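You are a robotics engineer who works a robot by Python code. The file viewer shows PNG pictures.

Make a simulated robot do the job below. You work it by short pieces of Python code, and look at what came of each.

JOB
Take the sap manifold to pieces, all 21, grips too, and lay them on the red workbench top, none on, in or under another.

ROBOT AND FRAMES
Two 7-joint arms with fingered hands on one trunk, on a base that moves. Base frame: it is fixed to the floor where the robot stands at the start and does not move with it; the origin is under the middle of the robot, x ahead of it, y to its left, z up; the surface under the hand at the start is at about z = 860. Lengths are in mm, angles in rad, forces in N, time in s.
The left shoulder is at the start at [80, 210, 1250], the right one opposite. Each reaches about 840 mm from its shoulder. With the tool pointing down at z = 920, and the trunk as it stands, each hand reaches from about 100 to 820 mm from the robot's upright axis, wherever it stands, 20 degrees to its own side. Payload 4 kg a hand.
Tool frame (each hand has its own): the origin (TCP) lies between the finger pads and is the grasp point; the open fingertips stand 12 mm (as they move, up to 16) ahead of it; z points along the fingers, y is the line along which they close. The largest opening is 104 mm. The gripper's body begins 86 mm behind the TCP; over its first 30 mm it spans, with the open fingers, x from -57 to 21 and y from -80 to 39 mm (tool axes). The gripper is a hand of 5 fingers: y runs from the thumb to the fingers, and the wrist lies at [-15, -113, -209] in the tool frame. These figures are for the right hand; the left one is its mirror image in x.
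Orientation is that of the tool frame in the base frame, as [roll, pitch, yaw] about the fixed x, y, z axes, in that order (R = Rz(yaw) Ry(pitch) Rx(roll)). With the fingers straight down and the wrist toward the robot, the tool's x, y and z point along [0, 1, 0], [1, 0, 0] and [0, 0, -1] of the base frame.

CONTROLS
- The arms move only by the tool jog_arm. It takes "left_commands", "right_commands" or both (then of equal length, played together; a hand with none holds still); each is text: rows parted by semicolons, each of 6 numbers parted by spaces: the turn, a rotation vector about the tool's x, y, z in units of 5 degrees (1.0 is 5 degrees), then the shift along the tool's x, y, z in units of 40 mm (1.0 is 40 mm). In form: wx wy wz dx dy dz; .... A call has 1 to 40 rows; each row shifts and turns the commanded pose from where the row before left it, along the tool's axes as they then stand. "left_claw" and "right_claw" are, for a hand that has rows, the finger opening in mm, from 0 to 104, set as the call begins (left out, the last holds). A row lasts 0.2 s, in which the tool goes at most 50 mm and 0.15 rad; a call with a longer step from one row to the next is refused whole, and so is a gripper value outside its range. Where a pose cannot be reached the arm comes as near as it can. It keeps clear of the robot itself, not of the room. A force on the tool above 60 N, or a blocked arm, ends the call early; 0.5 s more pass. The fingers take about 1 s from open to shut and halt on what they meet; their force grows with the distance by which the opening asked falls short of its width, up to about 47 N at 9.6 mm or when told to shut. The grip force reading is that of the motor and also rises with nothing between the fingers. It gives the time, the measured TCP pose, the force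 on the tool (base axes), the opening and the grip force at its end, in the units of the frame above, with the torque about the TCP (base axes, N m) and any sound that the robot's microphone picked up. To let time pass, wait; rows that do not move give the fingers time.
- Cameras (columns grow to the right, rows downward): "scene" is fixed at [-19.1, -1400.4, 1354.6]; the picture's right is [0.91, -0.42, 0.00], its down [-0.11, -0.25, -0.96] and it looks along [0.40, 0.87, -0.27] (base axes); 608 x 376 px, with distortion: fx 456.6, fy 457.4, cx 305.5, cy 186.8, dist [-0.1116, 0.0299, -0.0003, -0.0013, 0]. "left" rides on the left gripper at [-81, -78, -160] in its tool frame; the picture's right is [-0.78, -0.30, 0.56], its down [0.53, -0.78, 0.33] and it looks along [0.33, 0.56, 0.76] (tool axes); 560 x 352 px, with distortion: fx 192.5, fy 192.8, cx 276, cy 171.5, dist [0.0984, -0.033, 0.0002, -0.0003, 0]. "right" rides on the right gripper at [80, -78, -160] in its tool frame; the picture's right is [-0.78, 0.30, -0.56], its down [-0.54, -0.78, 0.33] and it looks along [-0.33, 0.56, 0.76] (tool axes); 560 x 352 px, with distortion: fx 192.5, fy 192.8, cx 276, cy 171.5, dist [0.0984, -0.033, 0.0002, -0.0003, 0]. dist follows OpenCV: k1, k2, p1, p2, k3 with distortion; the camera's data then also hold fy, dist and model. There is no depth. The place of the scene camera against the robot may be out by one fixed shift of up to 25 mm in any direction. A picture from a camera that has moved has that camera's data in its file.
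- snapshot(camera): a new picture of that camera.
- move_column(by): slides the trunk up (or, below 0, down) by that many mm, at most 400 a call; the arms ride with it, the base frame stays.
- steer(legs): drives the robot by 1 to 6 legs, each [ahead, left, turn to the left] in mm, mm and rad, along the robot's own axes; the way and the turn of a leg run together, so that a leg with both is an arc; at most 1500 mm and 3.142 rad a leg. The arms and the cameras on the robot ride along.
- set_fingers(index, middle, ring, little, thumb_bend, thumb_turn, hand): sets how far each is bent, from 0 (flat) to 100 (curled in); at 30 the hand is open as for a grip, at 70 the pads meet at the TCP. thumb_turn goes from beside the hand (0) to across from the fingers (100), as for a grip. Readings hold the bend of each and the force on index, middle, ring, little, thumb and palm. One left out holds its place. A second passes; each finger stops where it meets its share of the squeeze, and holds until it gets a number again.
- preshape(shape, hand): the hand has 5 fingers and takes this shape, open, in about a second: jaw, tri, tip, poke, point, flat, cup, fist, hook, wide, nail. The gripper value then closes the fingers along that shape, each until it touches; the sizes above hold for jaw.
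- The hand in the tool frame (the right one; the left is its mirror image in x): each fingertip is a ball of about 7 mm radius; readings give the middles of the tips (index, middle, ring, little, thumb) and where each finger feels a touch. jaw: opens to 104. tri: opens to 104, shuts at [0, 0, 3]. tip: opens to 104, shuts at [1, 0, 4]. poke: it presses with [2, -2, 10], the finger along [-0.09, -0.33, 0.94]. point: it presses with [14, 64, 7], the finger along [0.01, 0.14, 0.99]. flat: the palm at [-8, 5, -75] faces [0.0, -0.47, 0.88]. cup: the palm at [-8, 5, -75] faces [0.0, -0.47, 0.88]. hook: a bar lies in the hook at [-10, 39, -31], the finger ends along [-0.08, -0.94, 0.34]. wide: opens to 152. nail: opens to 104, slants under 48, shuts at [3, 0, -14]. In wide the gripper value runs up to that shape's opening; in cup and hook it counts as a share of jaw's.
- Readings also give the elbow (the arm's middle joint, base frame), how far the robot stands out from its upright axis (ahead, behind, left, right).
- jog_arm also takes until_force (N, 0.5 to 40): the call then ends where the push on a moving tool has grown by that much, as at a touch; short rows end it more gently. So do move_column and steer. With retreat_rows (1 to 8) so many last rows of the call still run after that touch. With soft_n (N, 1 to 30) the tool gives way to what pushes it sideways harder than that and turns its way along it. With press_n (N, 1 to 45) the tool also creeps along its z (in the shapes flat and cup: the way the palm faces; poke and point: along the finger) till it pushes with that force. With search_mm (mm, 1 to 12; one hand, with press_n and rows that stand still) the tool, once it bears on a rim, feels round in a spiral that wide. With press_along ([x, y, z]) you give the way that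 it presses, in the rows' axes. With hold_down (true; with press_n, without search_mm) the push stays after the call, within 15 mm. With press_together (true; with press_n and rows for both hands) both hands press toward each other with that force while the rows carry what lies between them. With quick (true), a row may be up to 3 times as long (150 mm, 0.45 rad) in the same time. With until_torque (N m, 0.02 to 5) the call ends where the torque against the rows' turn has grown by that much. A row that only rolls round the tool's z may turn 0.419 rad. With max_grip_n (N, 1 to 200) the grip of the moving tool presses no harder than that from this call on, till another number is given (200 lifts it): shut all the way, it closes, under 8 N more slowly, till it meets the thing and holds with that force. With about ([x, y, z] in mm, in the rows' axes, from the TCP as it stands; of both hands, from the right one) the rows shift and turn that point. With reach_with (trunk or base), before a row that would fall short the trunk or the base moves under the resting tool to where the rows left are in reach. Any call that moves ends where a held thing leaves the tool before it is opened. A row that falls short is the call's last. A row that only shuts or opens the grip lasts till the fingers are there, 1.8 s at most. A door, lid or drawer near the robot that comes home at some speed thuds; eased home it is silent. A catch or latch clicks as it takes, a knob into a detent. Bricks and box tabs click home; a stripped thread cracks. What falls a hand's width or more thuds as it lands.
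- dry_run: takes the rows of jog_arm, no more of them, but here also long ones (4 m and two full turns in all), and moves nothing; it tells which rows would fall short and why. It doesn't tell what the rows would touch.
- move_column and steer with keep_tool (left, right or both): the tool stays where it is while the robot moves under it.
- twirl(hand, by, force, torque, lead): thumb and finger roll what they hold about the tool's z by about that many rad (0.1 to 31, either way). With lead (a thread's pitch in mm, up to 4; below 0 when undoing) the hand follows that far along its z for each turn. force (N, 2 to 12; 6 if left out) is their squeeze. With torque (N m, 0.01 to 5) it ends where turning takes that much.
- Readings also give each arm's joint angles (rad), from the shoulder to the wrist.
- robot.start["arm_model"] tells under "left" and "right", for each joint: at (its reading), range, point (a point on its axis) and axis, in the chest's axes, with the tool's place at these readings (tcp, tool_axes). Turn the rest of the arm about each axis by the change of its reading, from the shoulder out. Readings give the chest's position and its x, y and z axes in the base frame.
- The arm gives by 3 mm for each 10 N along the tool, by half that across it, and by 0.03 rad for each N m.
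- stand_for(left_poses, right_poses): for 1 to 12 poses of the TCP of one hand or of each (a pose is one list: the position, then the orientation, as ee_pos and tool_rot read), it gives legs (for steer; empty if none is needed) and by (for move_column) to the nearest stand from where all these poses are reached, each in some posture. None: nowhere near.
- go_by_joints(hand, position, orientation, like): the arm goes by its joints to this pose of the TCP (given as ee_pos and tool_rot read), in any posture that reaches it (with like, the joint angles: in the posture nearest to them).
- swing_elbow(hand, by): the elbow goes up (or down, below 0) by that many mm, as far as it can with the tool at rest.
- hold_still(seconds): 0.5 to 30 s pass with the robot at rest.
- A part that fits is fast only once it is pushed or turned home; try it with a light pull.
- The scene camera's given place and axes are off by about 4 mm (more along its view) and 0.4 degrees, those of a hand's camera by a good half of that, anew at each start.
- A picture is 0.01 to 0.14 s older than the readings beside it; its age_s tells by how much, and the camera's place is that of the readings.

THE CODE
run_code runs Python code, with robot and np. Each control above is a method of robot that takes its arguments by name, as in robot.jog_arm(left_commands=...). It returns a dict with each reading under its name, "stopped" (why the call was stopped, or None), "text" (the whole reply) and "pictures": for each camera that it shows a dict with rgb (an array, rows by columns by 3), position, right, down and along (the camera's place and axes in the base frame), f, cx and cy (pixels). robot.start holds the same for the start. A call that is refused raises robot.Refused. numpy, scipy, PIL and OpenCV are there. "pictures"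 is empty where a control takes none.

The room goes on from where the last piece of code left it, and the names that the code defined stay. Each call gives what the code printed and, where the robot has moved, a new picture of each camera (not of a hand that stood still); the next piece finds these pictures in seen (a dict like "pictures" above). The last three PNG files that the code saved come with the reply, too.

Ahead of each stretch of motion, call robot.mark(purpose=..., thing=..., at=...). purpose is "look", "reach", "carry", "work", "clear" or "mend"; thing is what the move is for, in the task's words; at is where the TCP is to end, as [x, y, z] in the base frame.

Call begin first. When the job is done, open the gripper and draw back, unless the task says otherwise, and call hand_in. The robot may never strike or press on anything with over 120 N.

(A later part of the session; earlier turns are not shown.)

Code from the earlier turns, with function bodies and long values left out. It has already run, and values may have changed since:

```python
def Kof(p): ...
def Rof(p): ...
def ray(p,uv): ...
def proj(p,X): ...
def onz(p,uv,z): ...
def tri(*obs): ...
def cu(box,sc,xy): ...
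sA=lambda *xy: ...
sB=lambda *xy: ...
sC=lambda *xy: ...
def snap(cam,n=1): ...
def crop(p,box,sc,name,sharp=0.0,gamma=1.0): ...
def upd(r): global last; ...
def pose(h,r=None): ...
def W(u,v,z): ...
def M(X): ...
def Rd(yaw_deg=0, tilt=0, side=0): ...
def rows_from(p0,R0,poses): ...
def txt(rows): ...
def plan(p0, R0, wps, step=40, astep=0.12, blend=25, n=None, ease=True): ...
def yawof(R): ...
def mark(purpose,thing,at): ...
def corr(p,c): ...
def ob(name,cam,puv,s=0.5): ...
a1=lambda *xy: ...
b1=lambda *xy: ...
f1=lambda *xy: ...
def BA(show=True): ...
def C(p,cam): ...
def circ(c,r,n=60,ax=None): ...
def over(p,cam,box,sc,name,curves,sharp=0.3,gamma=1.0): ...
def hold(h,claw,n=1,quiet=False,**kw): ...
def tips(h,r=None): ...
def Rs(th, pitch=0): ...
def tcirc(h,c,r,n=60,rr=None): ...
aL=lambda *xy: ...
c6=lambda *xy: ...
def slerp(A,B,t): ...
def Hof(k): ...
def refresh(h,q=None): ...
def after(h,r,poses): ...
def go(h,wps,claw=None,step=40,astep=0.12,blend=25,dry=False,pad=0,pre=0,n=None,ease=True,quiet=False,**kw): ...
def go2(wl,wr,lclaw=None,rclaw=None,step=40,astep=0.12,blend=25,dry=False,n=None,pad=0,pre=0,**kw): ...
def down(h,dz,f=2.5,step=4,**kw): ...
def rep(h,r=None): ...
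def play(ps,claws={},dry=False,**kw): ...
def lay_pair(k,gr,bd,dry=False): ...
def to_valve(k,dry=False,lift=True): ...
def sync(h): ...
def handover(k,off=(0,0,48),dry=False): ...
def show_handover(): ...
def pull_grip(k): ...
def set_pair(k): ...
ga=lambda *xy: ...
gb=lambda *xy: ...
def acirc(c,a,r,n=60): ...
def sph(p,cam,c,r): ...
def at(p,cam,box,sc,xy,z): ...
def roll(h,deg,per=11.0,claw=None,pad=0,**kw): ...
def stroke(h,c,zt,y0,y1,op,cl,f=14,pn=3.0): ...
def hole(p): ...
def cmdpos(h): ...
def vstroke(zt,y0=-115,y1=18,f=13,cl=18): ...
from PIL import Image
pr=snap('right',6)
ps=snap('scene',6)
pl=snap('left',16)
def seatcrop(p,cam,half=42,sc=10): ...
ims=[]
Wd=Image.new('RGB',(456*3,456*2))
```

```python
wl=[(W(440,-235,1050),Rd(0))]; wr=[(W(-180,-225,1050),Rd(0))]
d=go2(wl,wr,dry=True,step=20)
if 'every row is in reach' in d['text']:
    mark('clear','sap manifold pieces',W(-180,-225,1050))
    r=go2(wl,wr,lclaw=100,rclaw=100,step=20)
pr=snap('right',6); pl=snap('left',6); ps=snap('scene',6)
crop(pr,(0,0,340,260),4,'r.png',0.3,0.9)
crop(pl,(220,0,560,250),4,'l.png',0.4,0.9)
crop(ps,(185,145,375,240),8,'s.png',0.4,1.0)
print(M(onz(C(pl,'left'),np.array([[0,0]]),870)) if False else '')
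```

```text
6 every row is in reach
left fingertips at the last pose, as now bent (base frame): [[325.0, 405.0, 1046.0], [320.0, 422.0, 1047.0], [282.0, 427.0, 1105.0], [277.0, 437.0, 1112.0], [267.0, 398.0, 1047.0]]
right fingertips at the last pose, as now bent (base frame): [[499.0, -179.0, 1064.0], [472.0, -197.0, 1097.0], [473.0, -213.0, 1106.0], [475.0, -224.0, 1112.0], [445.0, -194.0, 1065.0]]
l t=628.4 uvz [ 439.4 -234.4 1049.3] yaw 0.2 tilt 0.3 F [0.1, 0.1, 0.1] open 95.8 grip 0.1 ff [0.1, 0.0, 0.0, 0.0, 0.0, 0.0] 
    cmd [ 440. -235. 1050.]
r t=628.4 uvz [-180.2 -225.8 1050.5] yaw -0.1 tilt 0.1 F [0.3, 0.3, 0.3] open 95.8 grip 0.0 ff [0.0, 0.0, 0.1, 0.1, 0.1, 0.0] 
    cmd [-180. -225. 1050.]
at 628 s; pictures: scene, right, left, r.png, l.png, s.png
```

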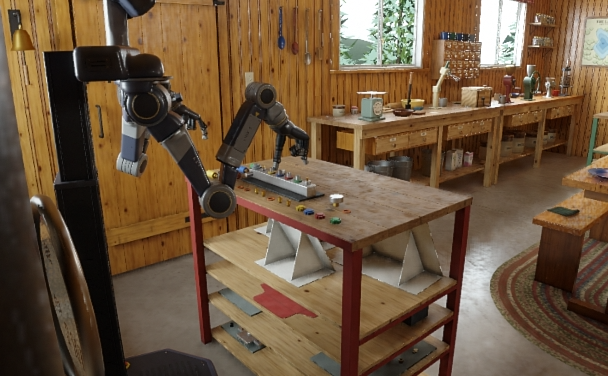

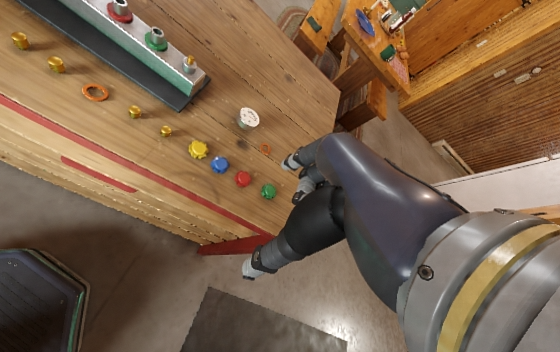

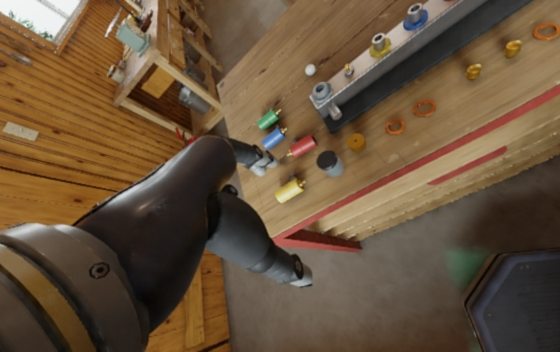

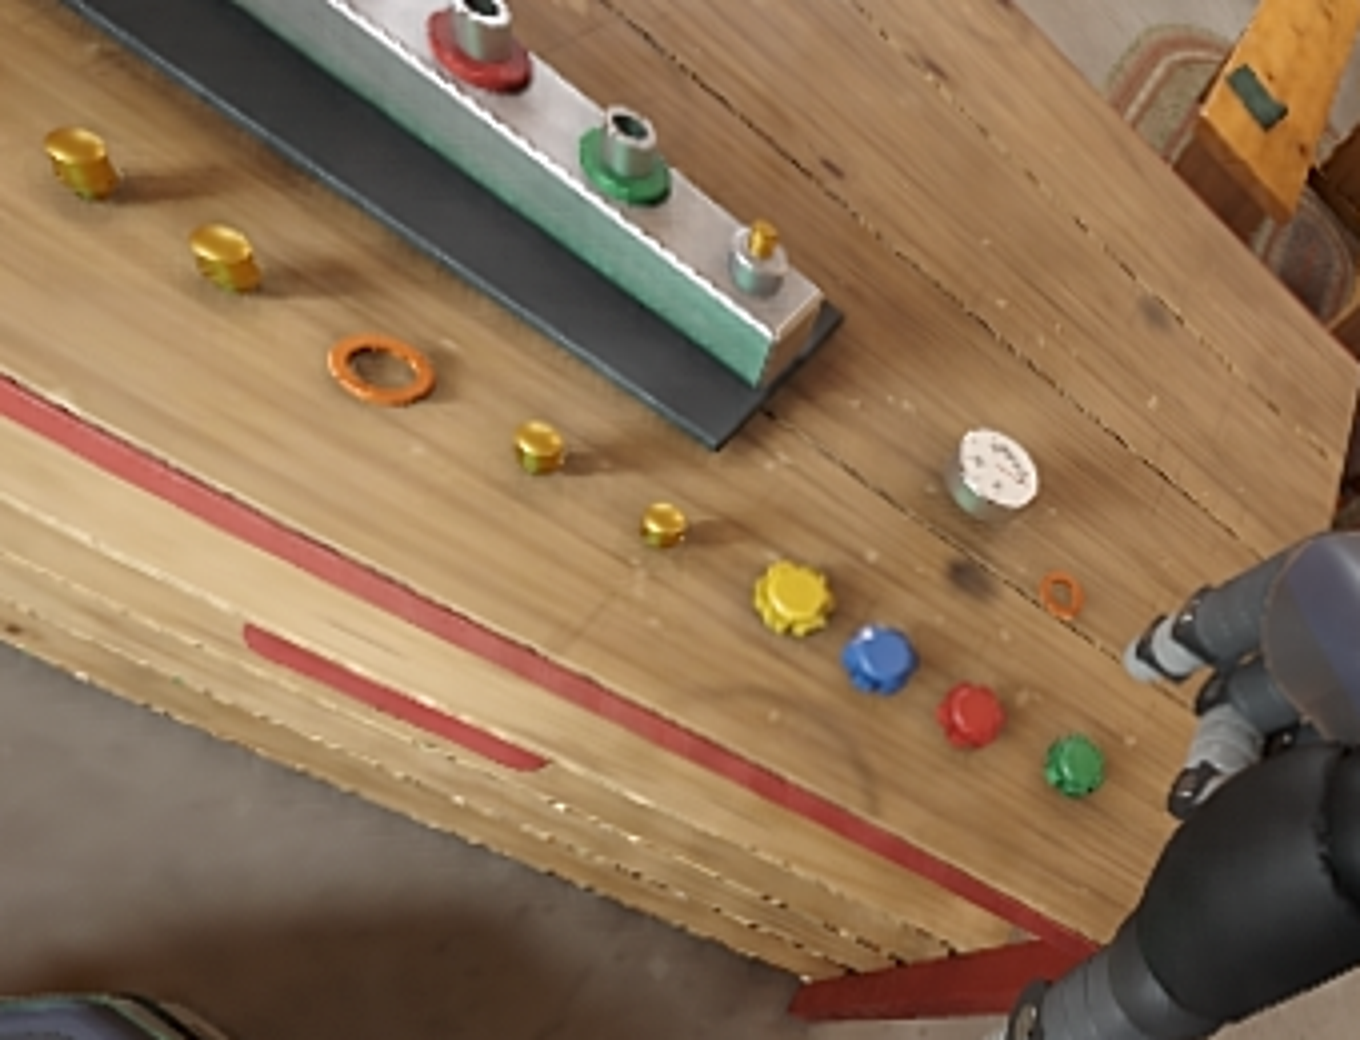

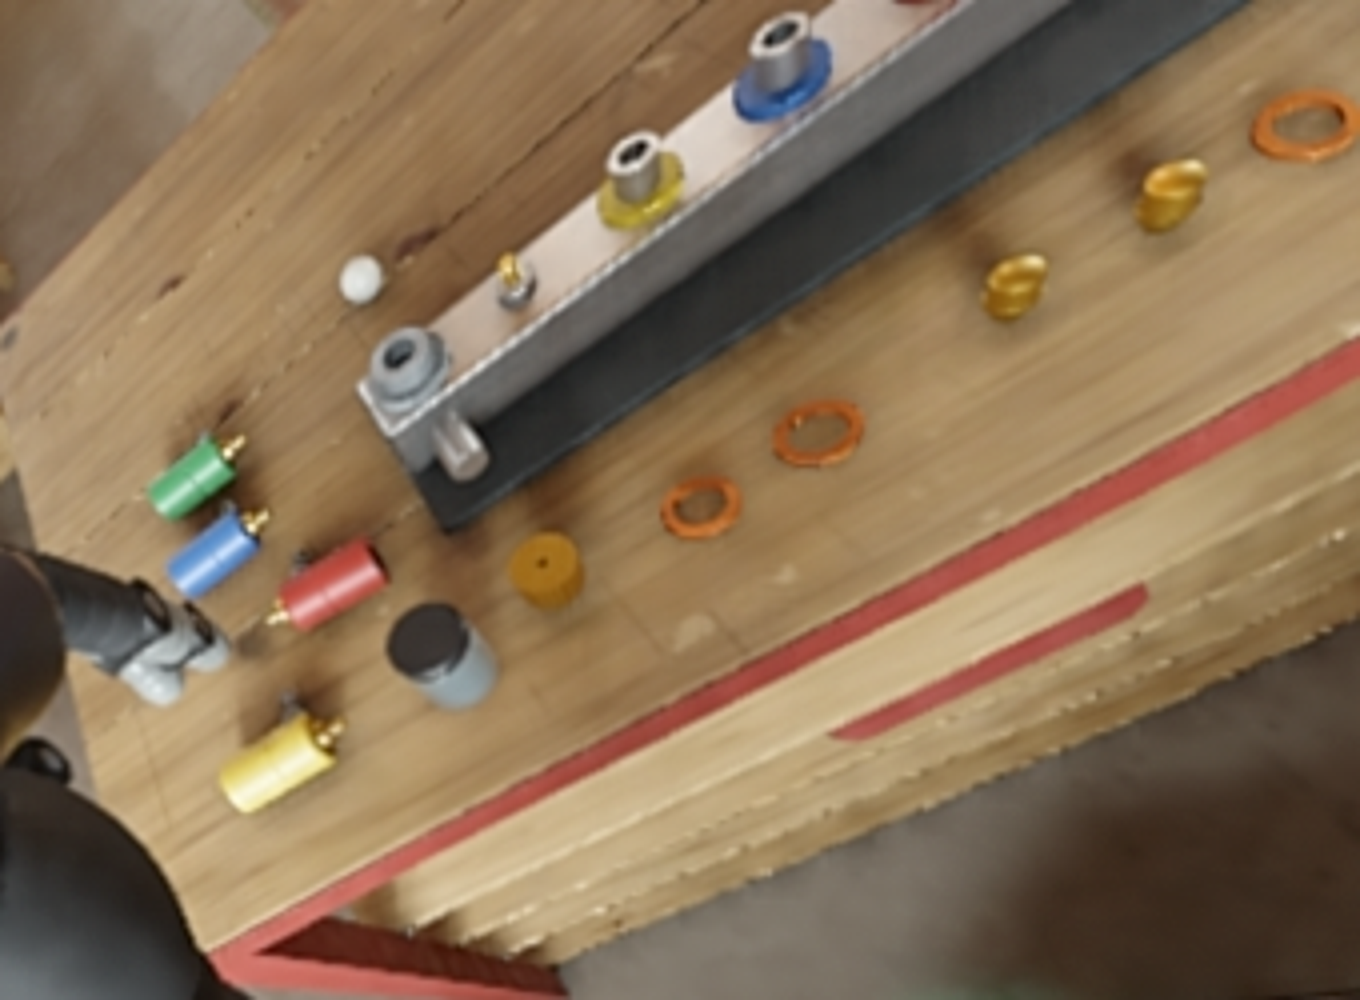

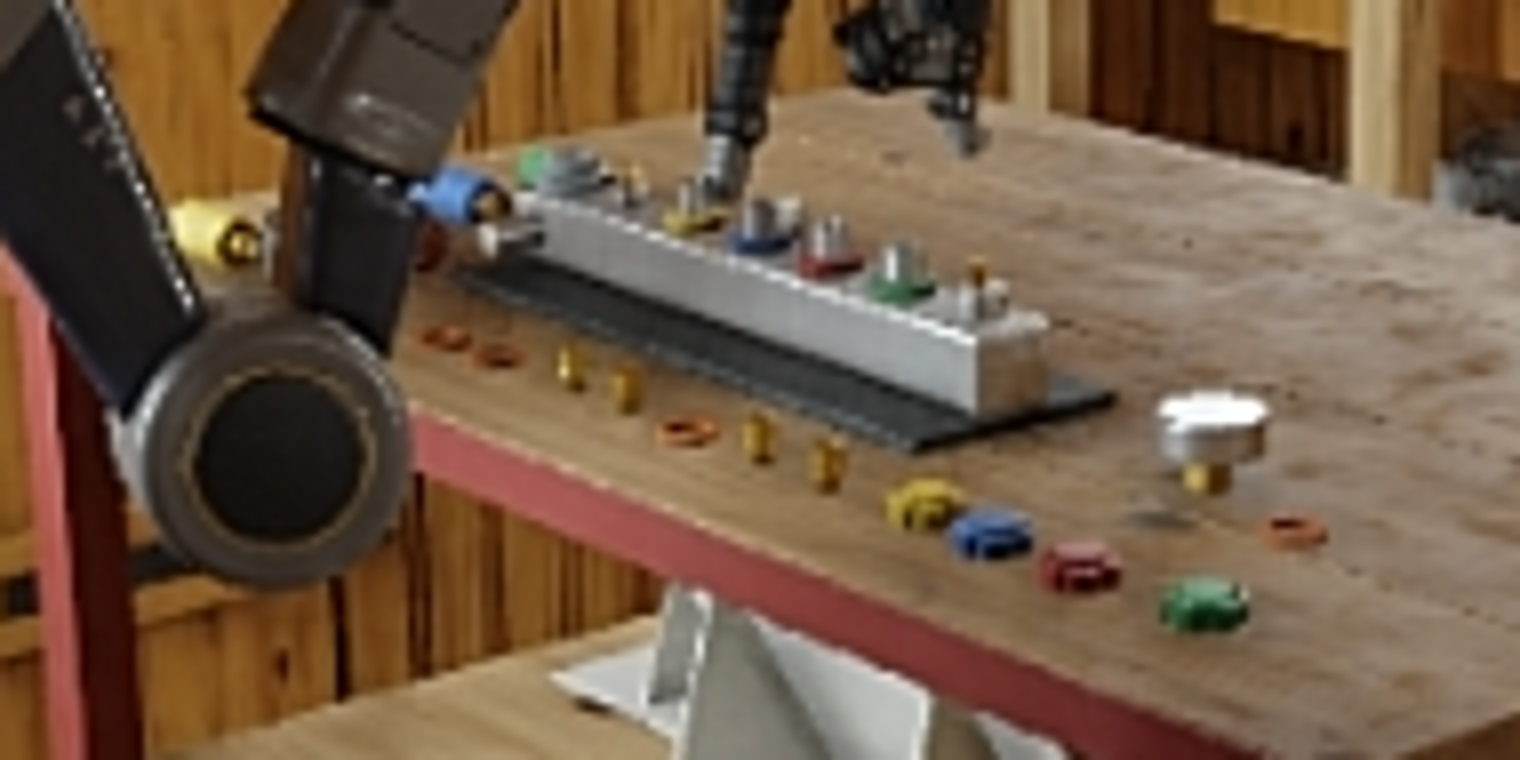

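Request:
hand_in()

```text
Handed in.
```

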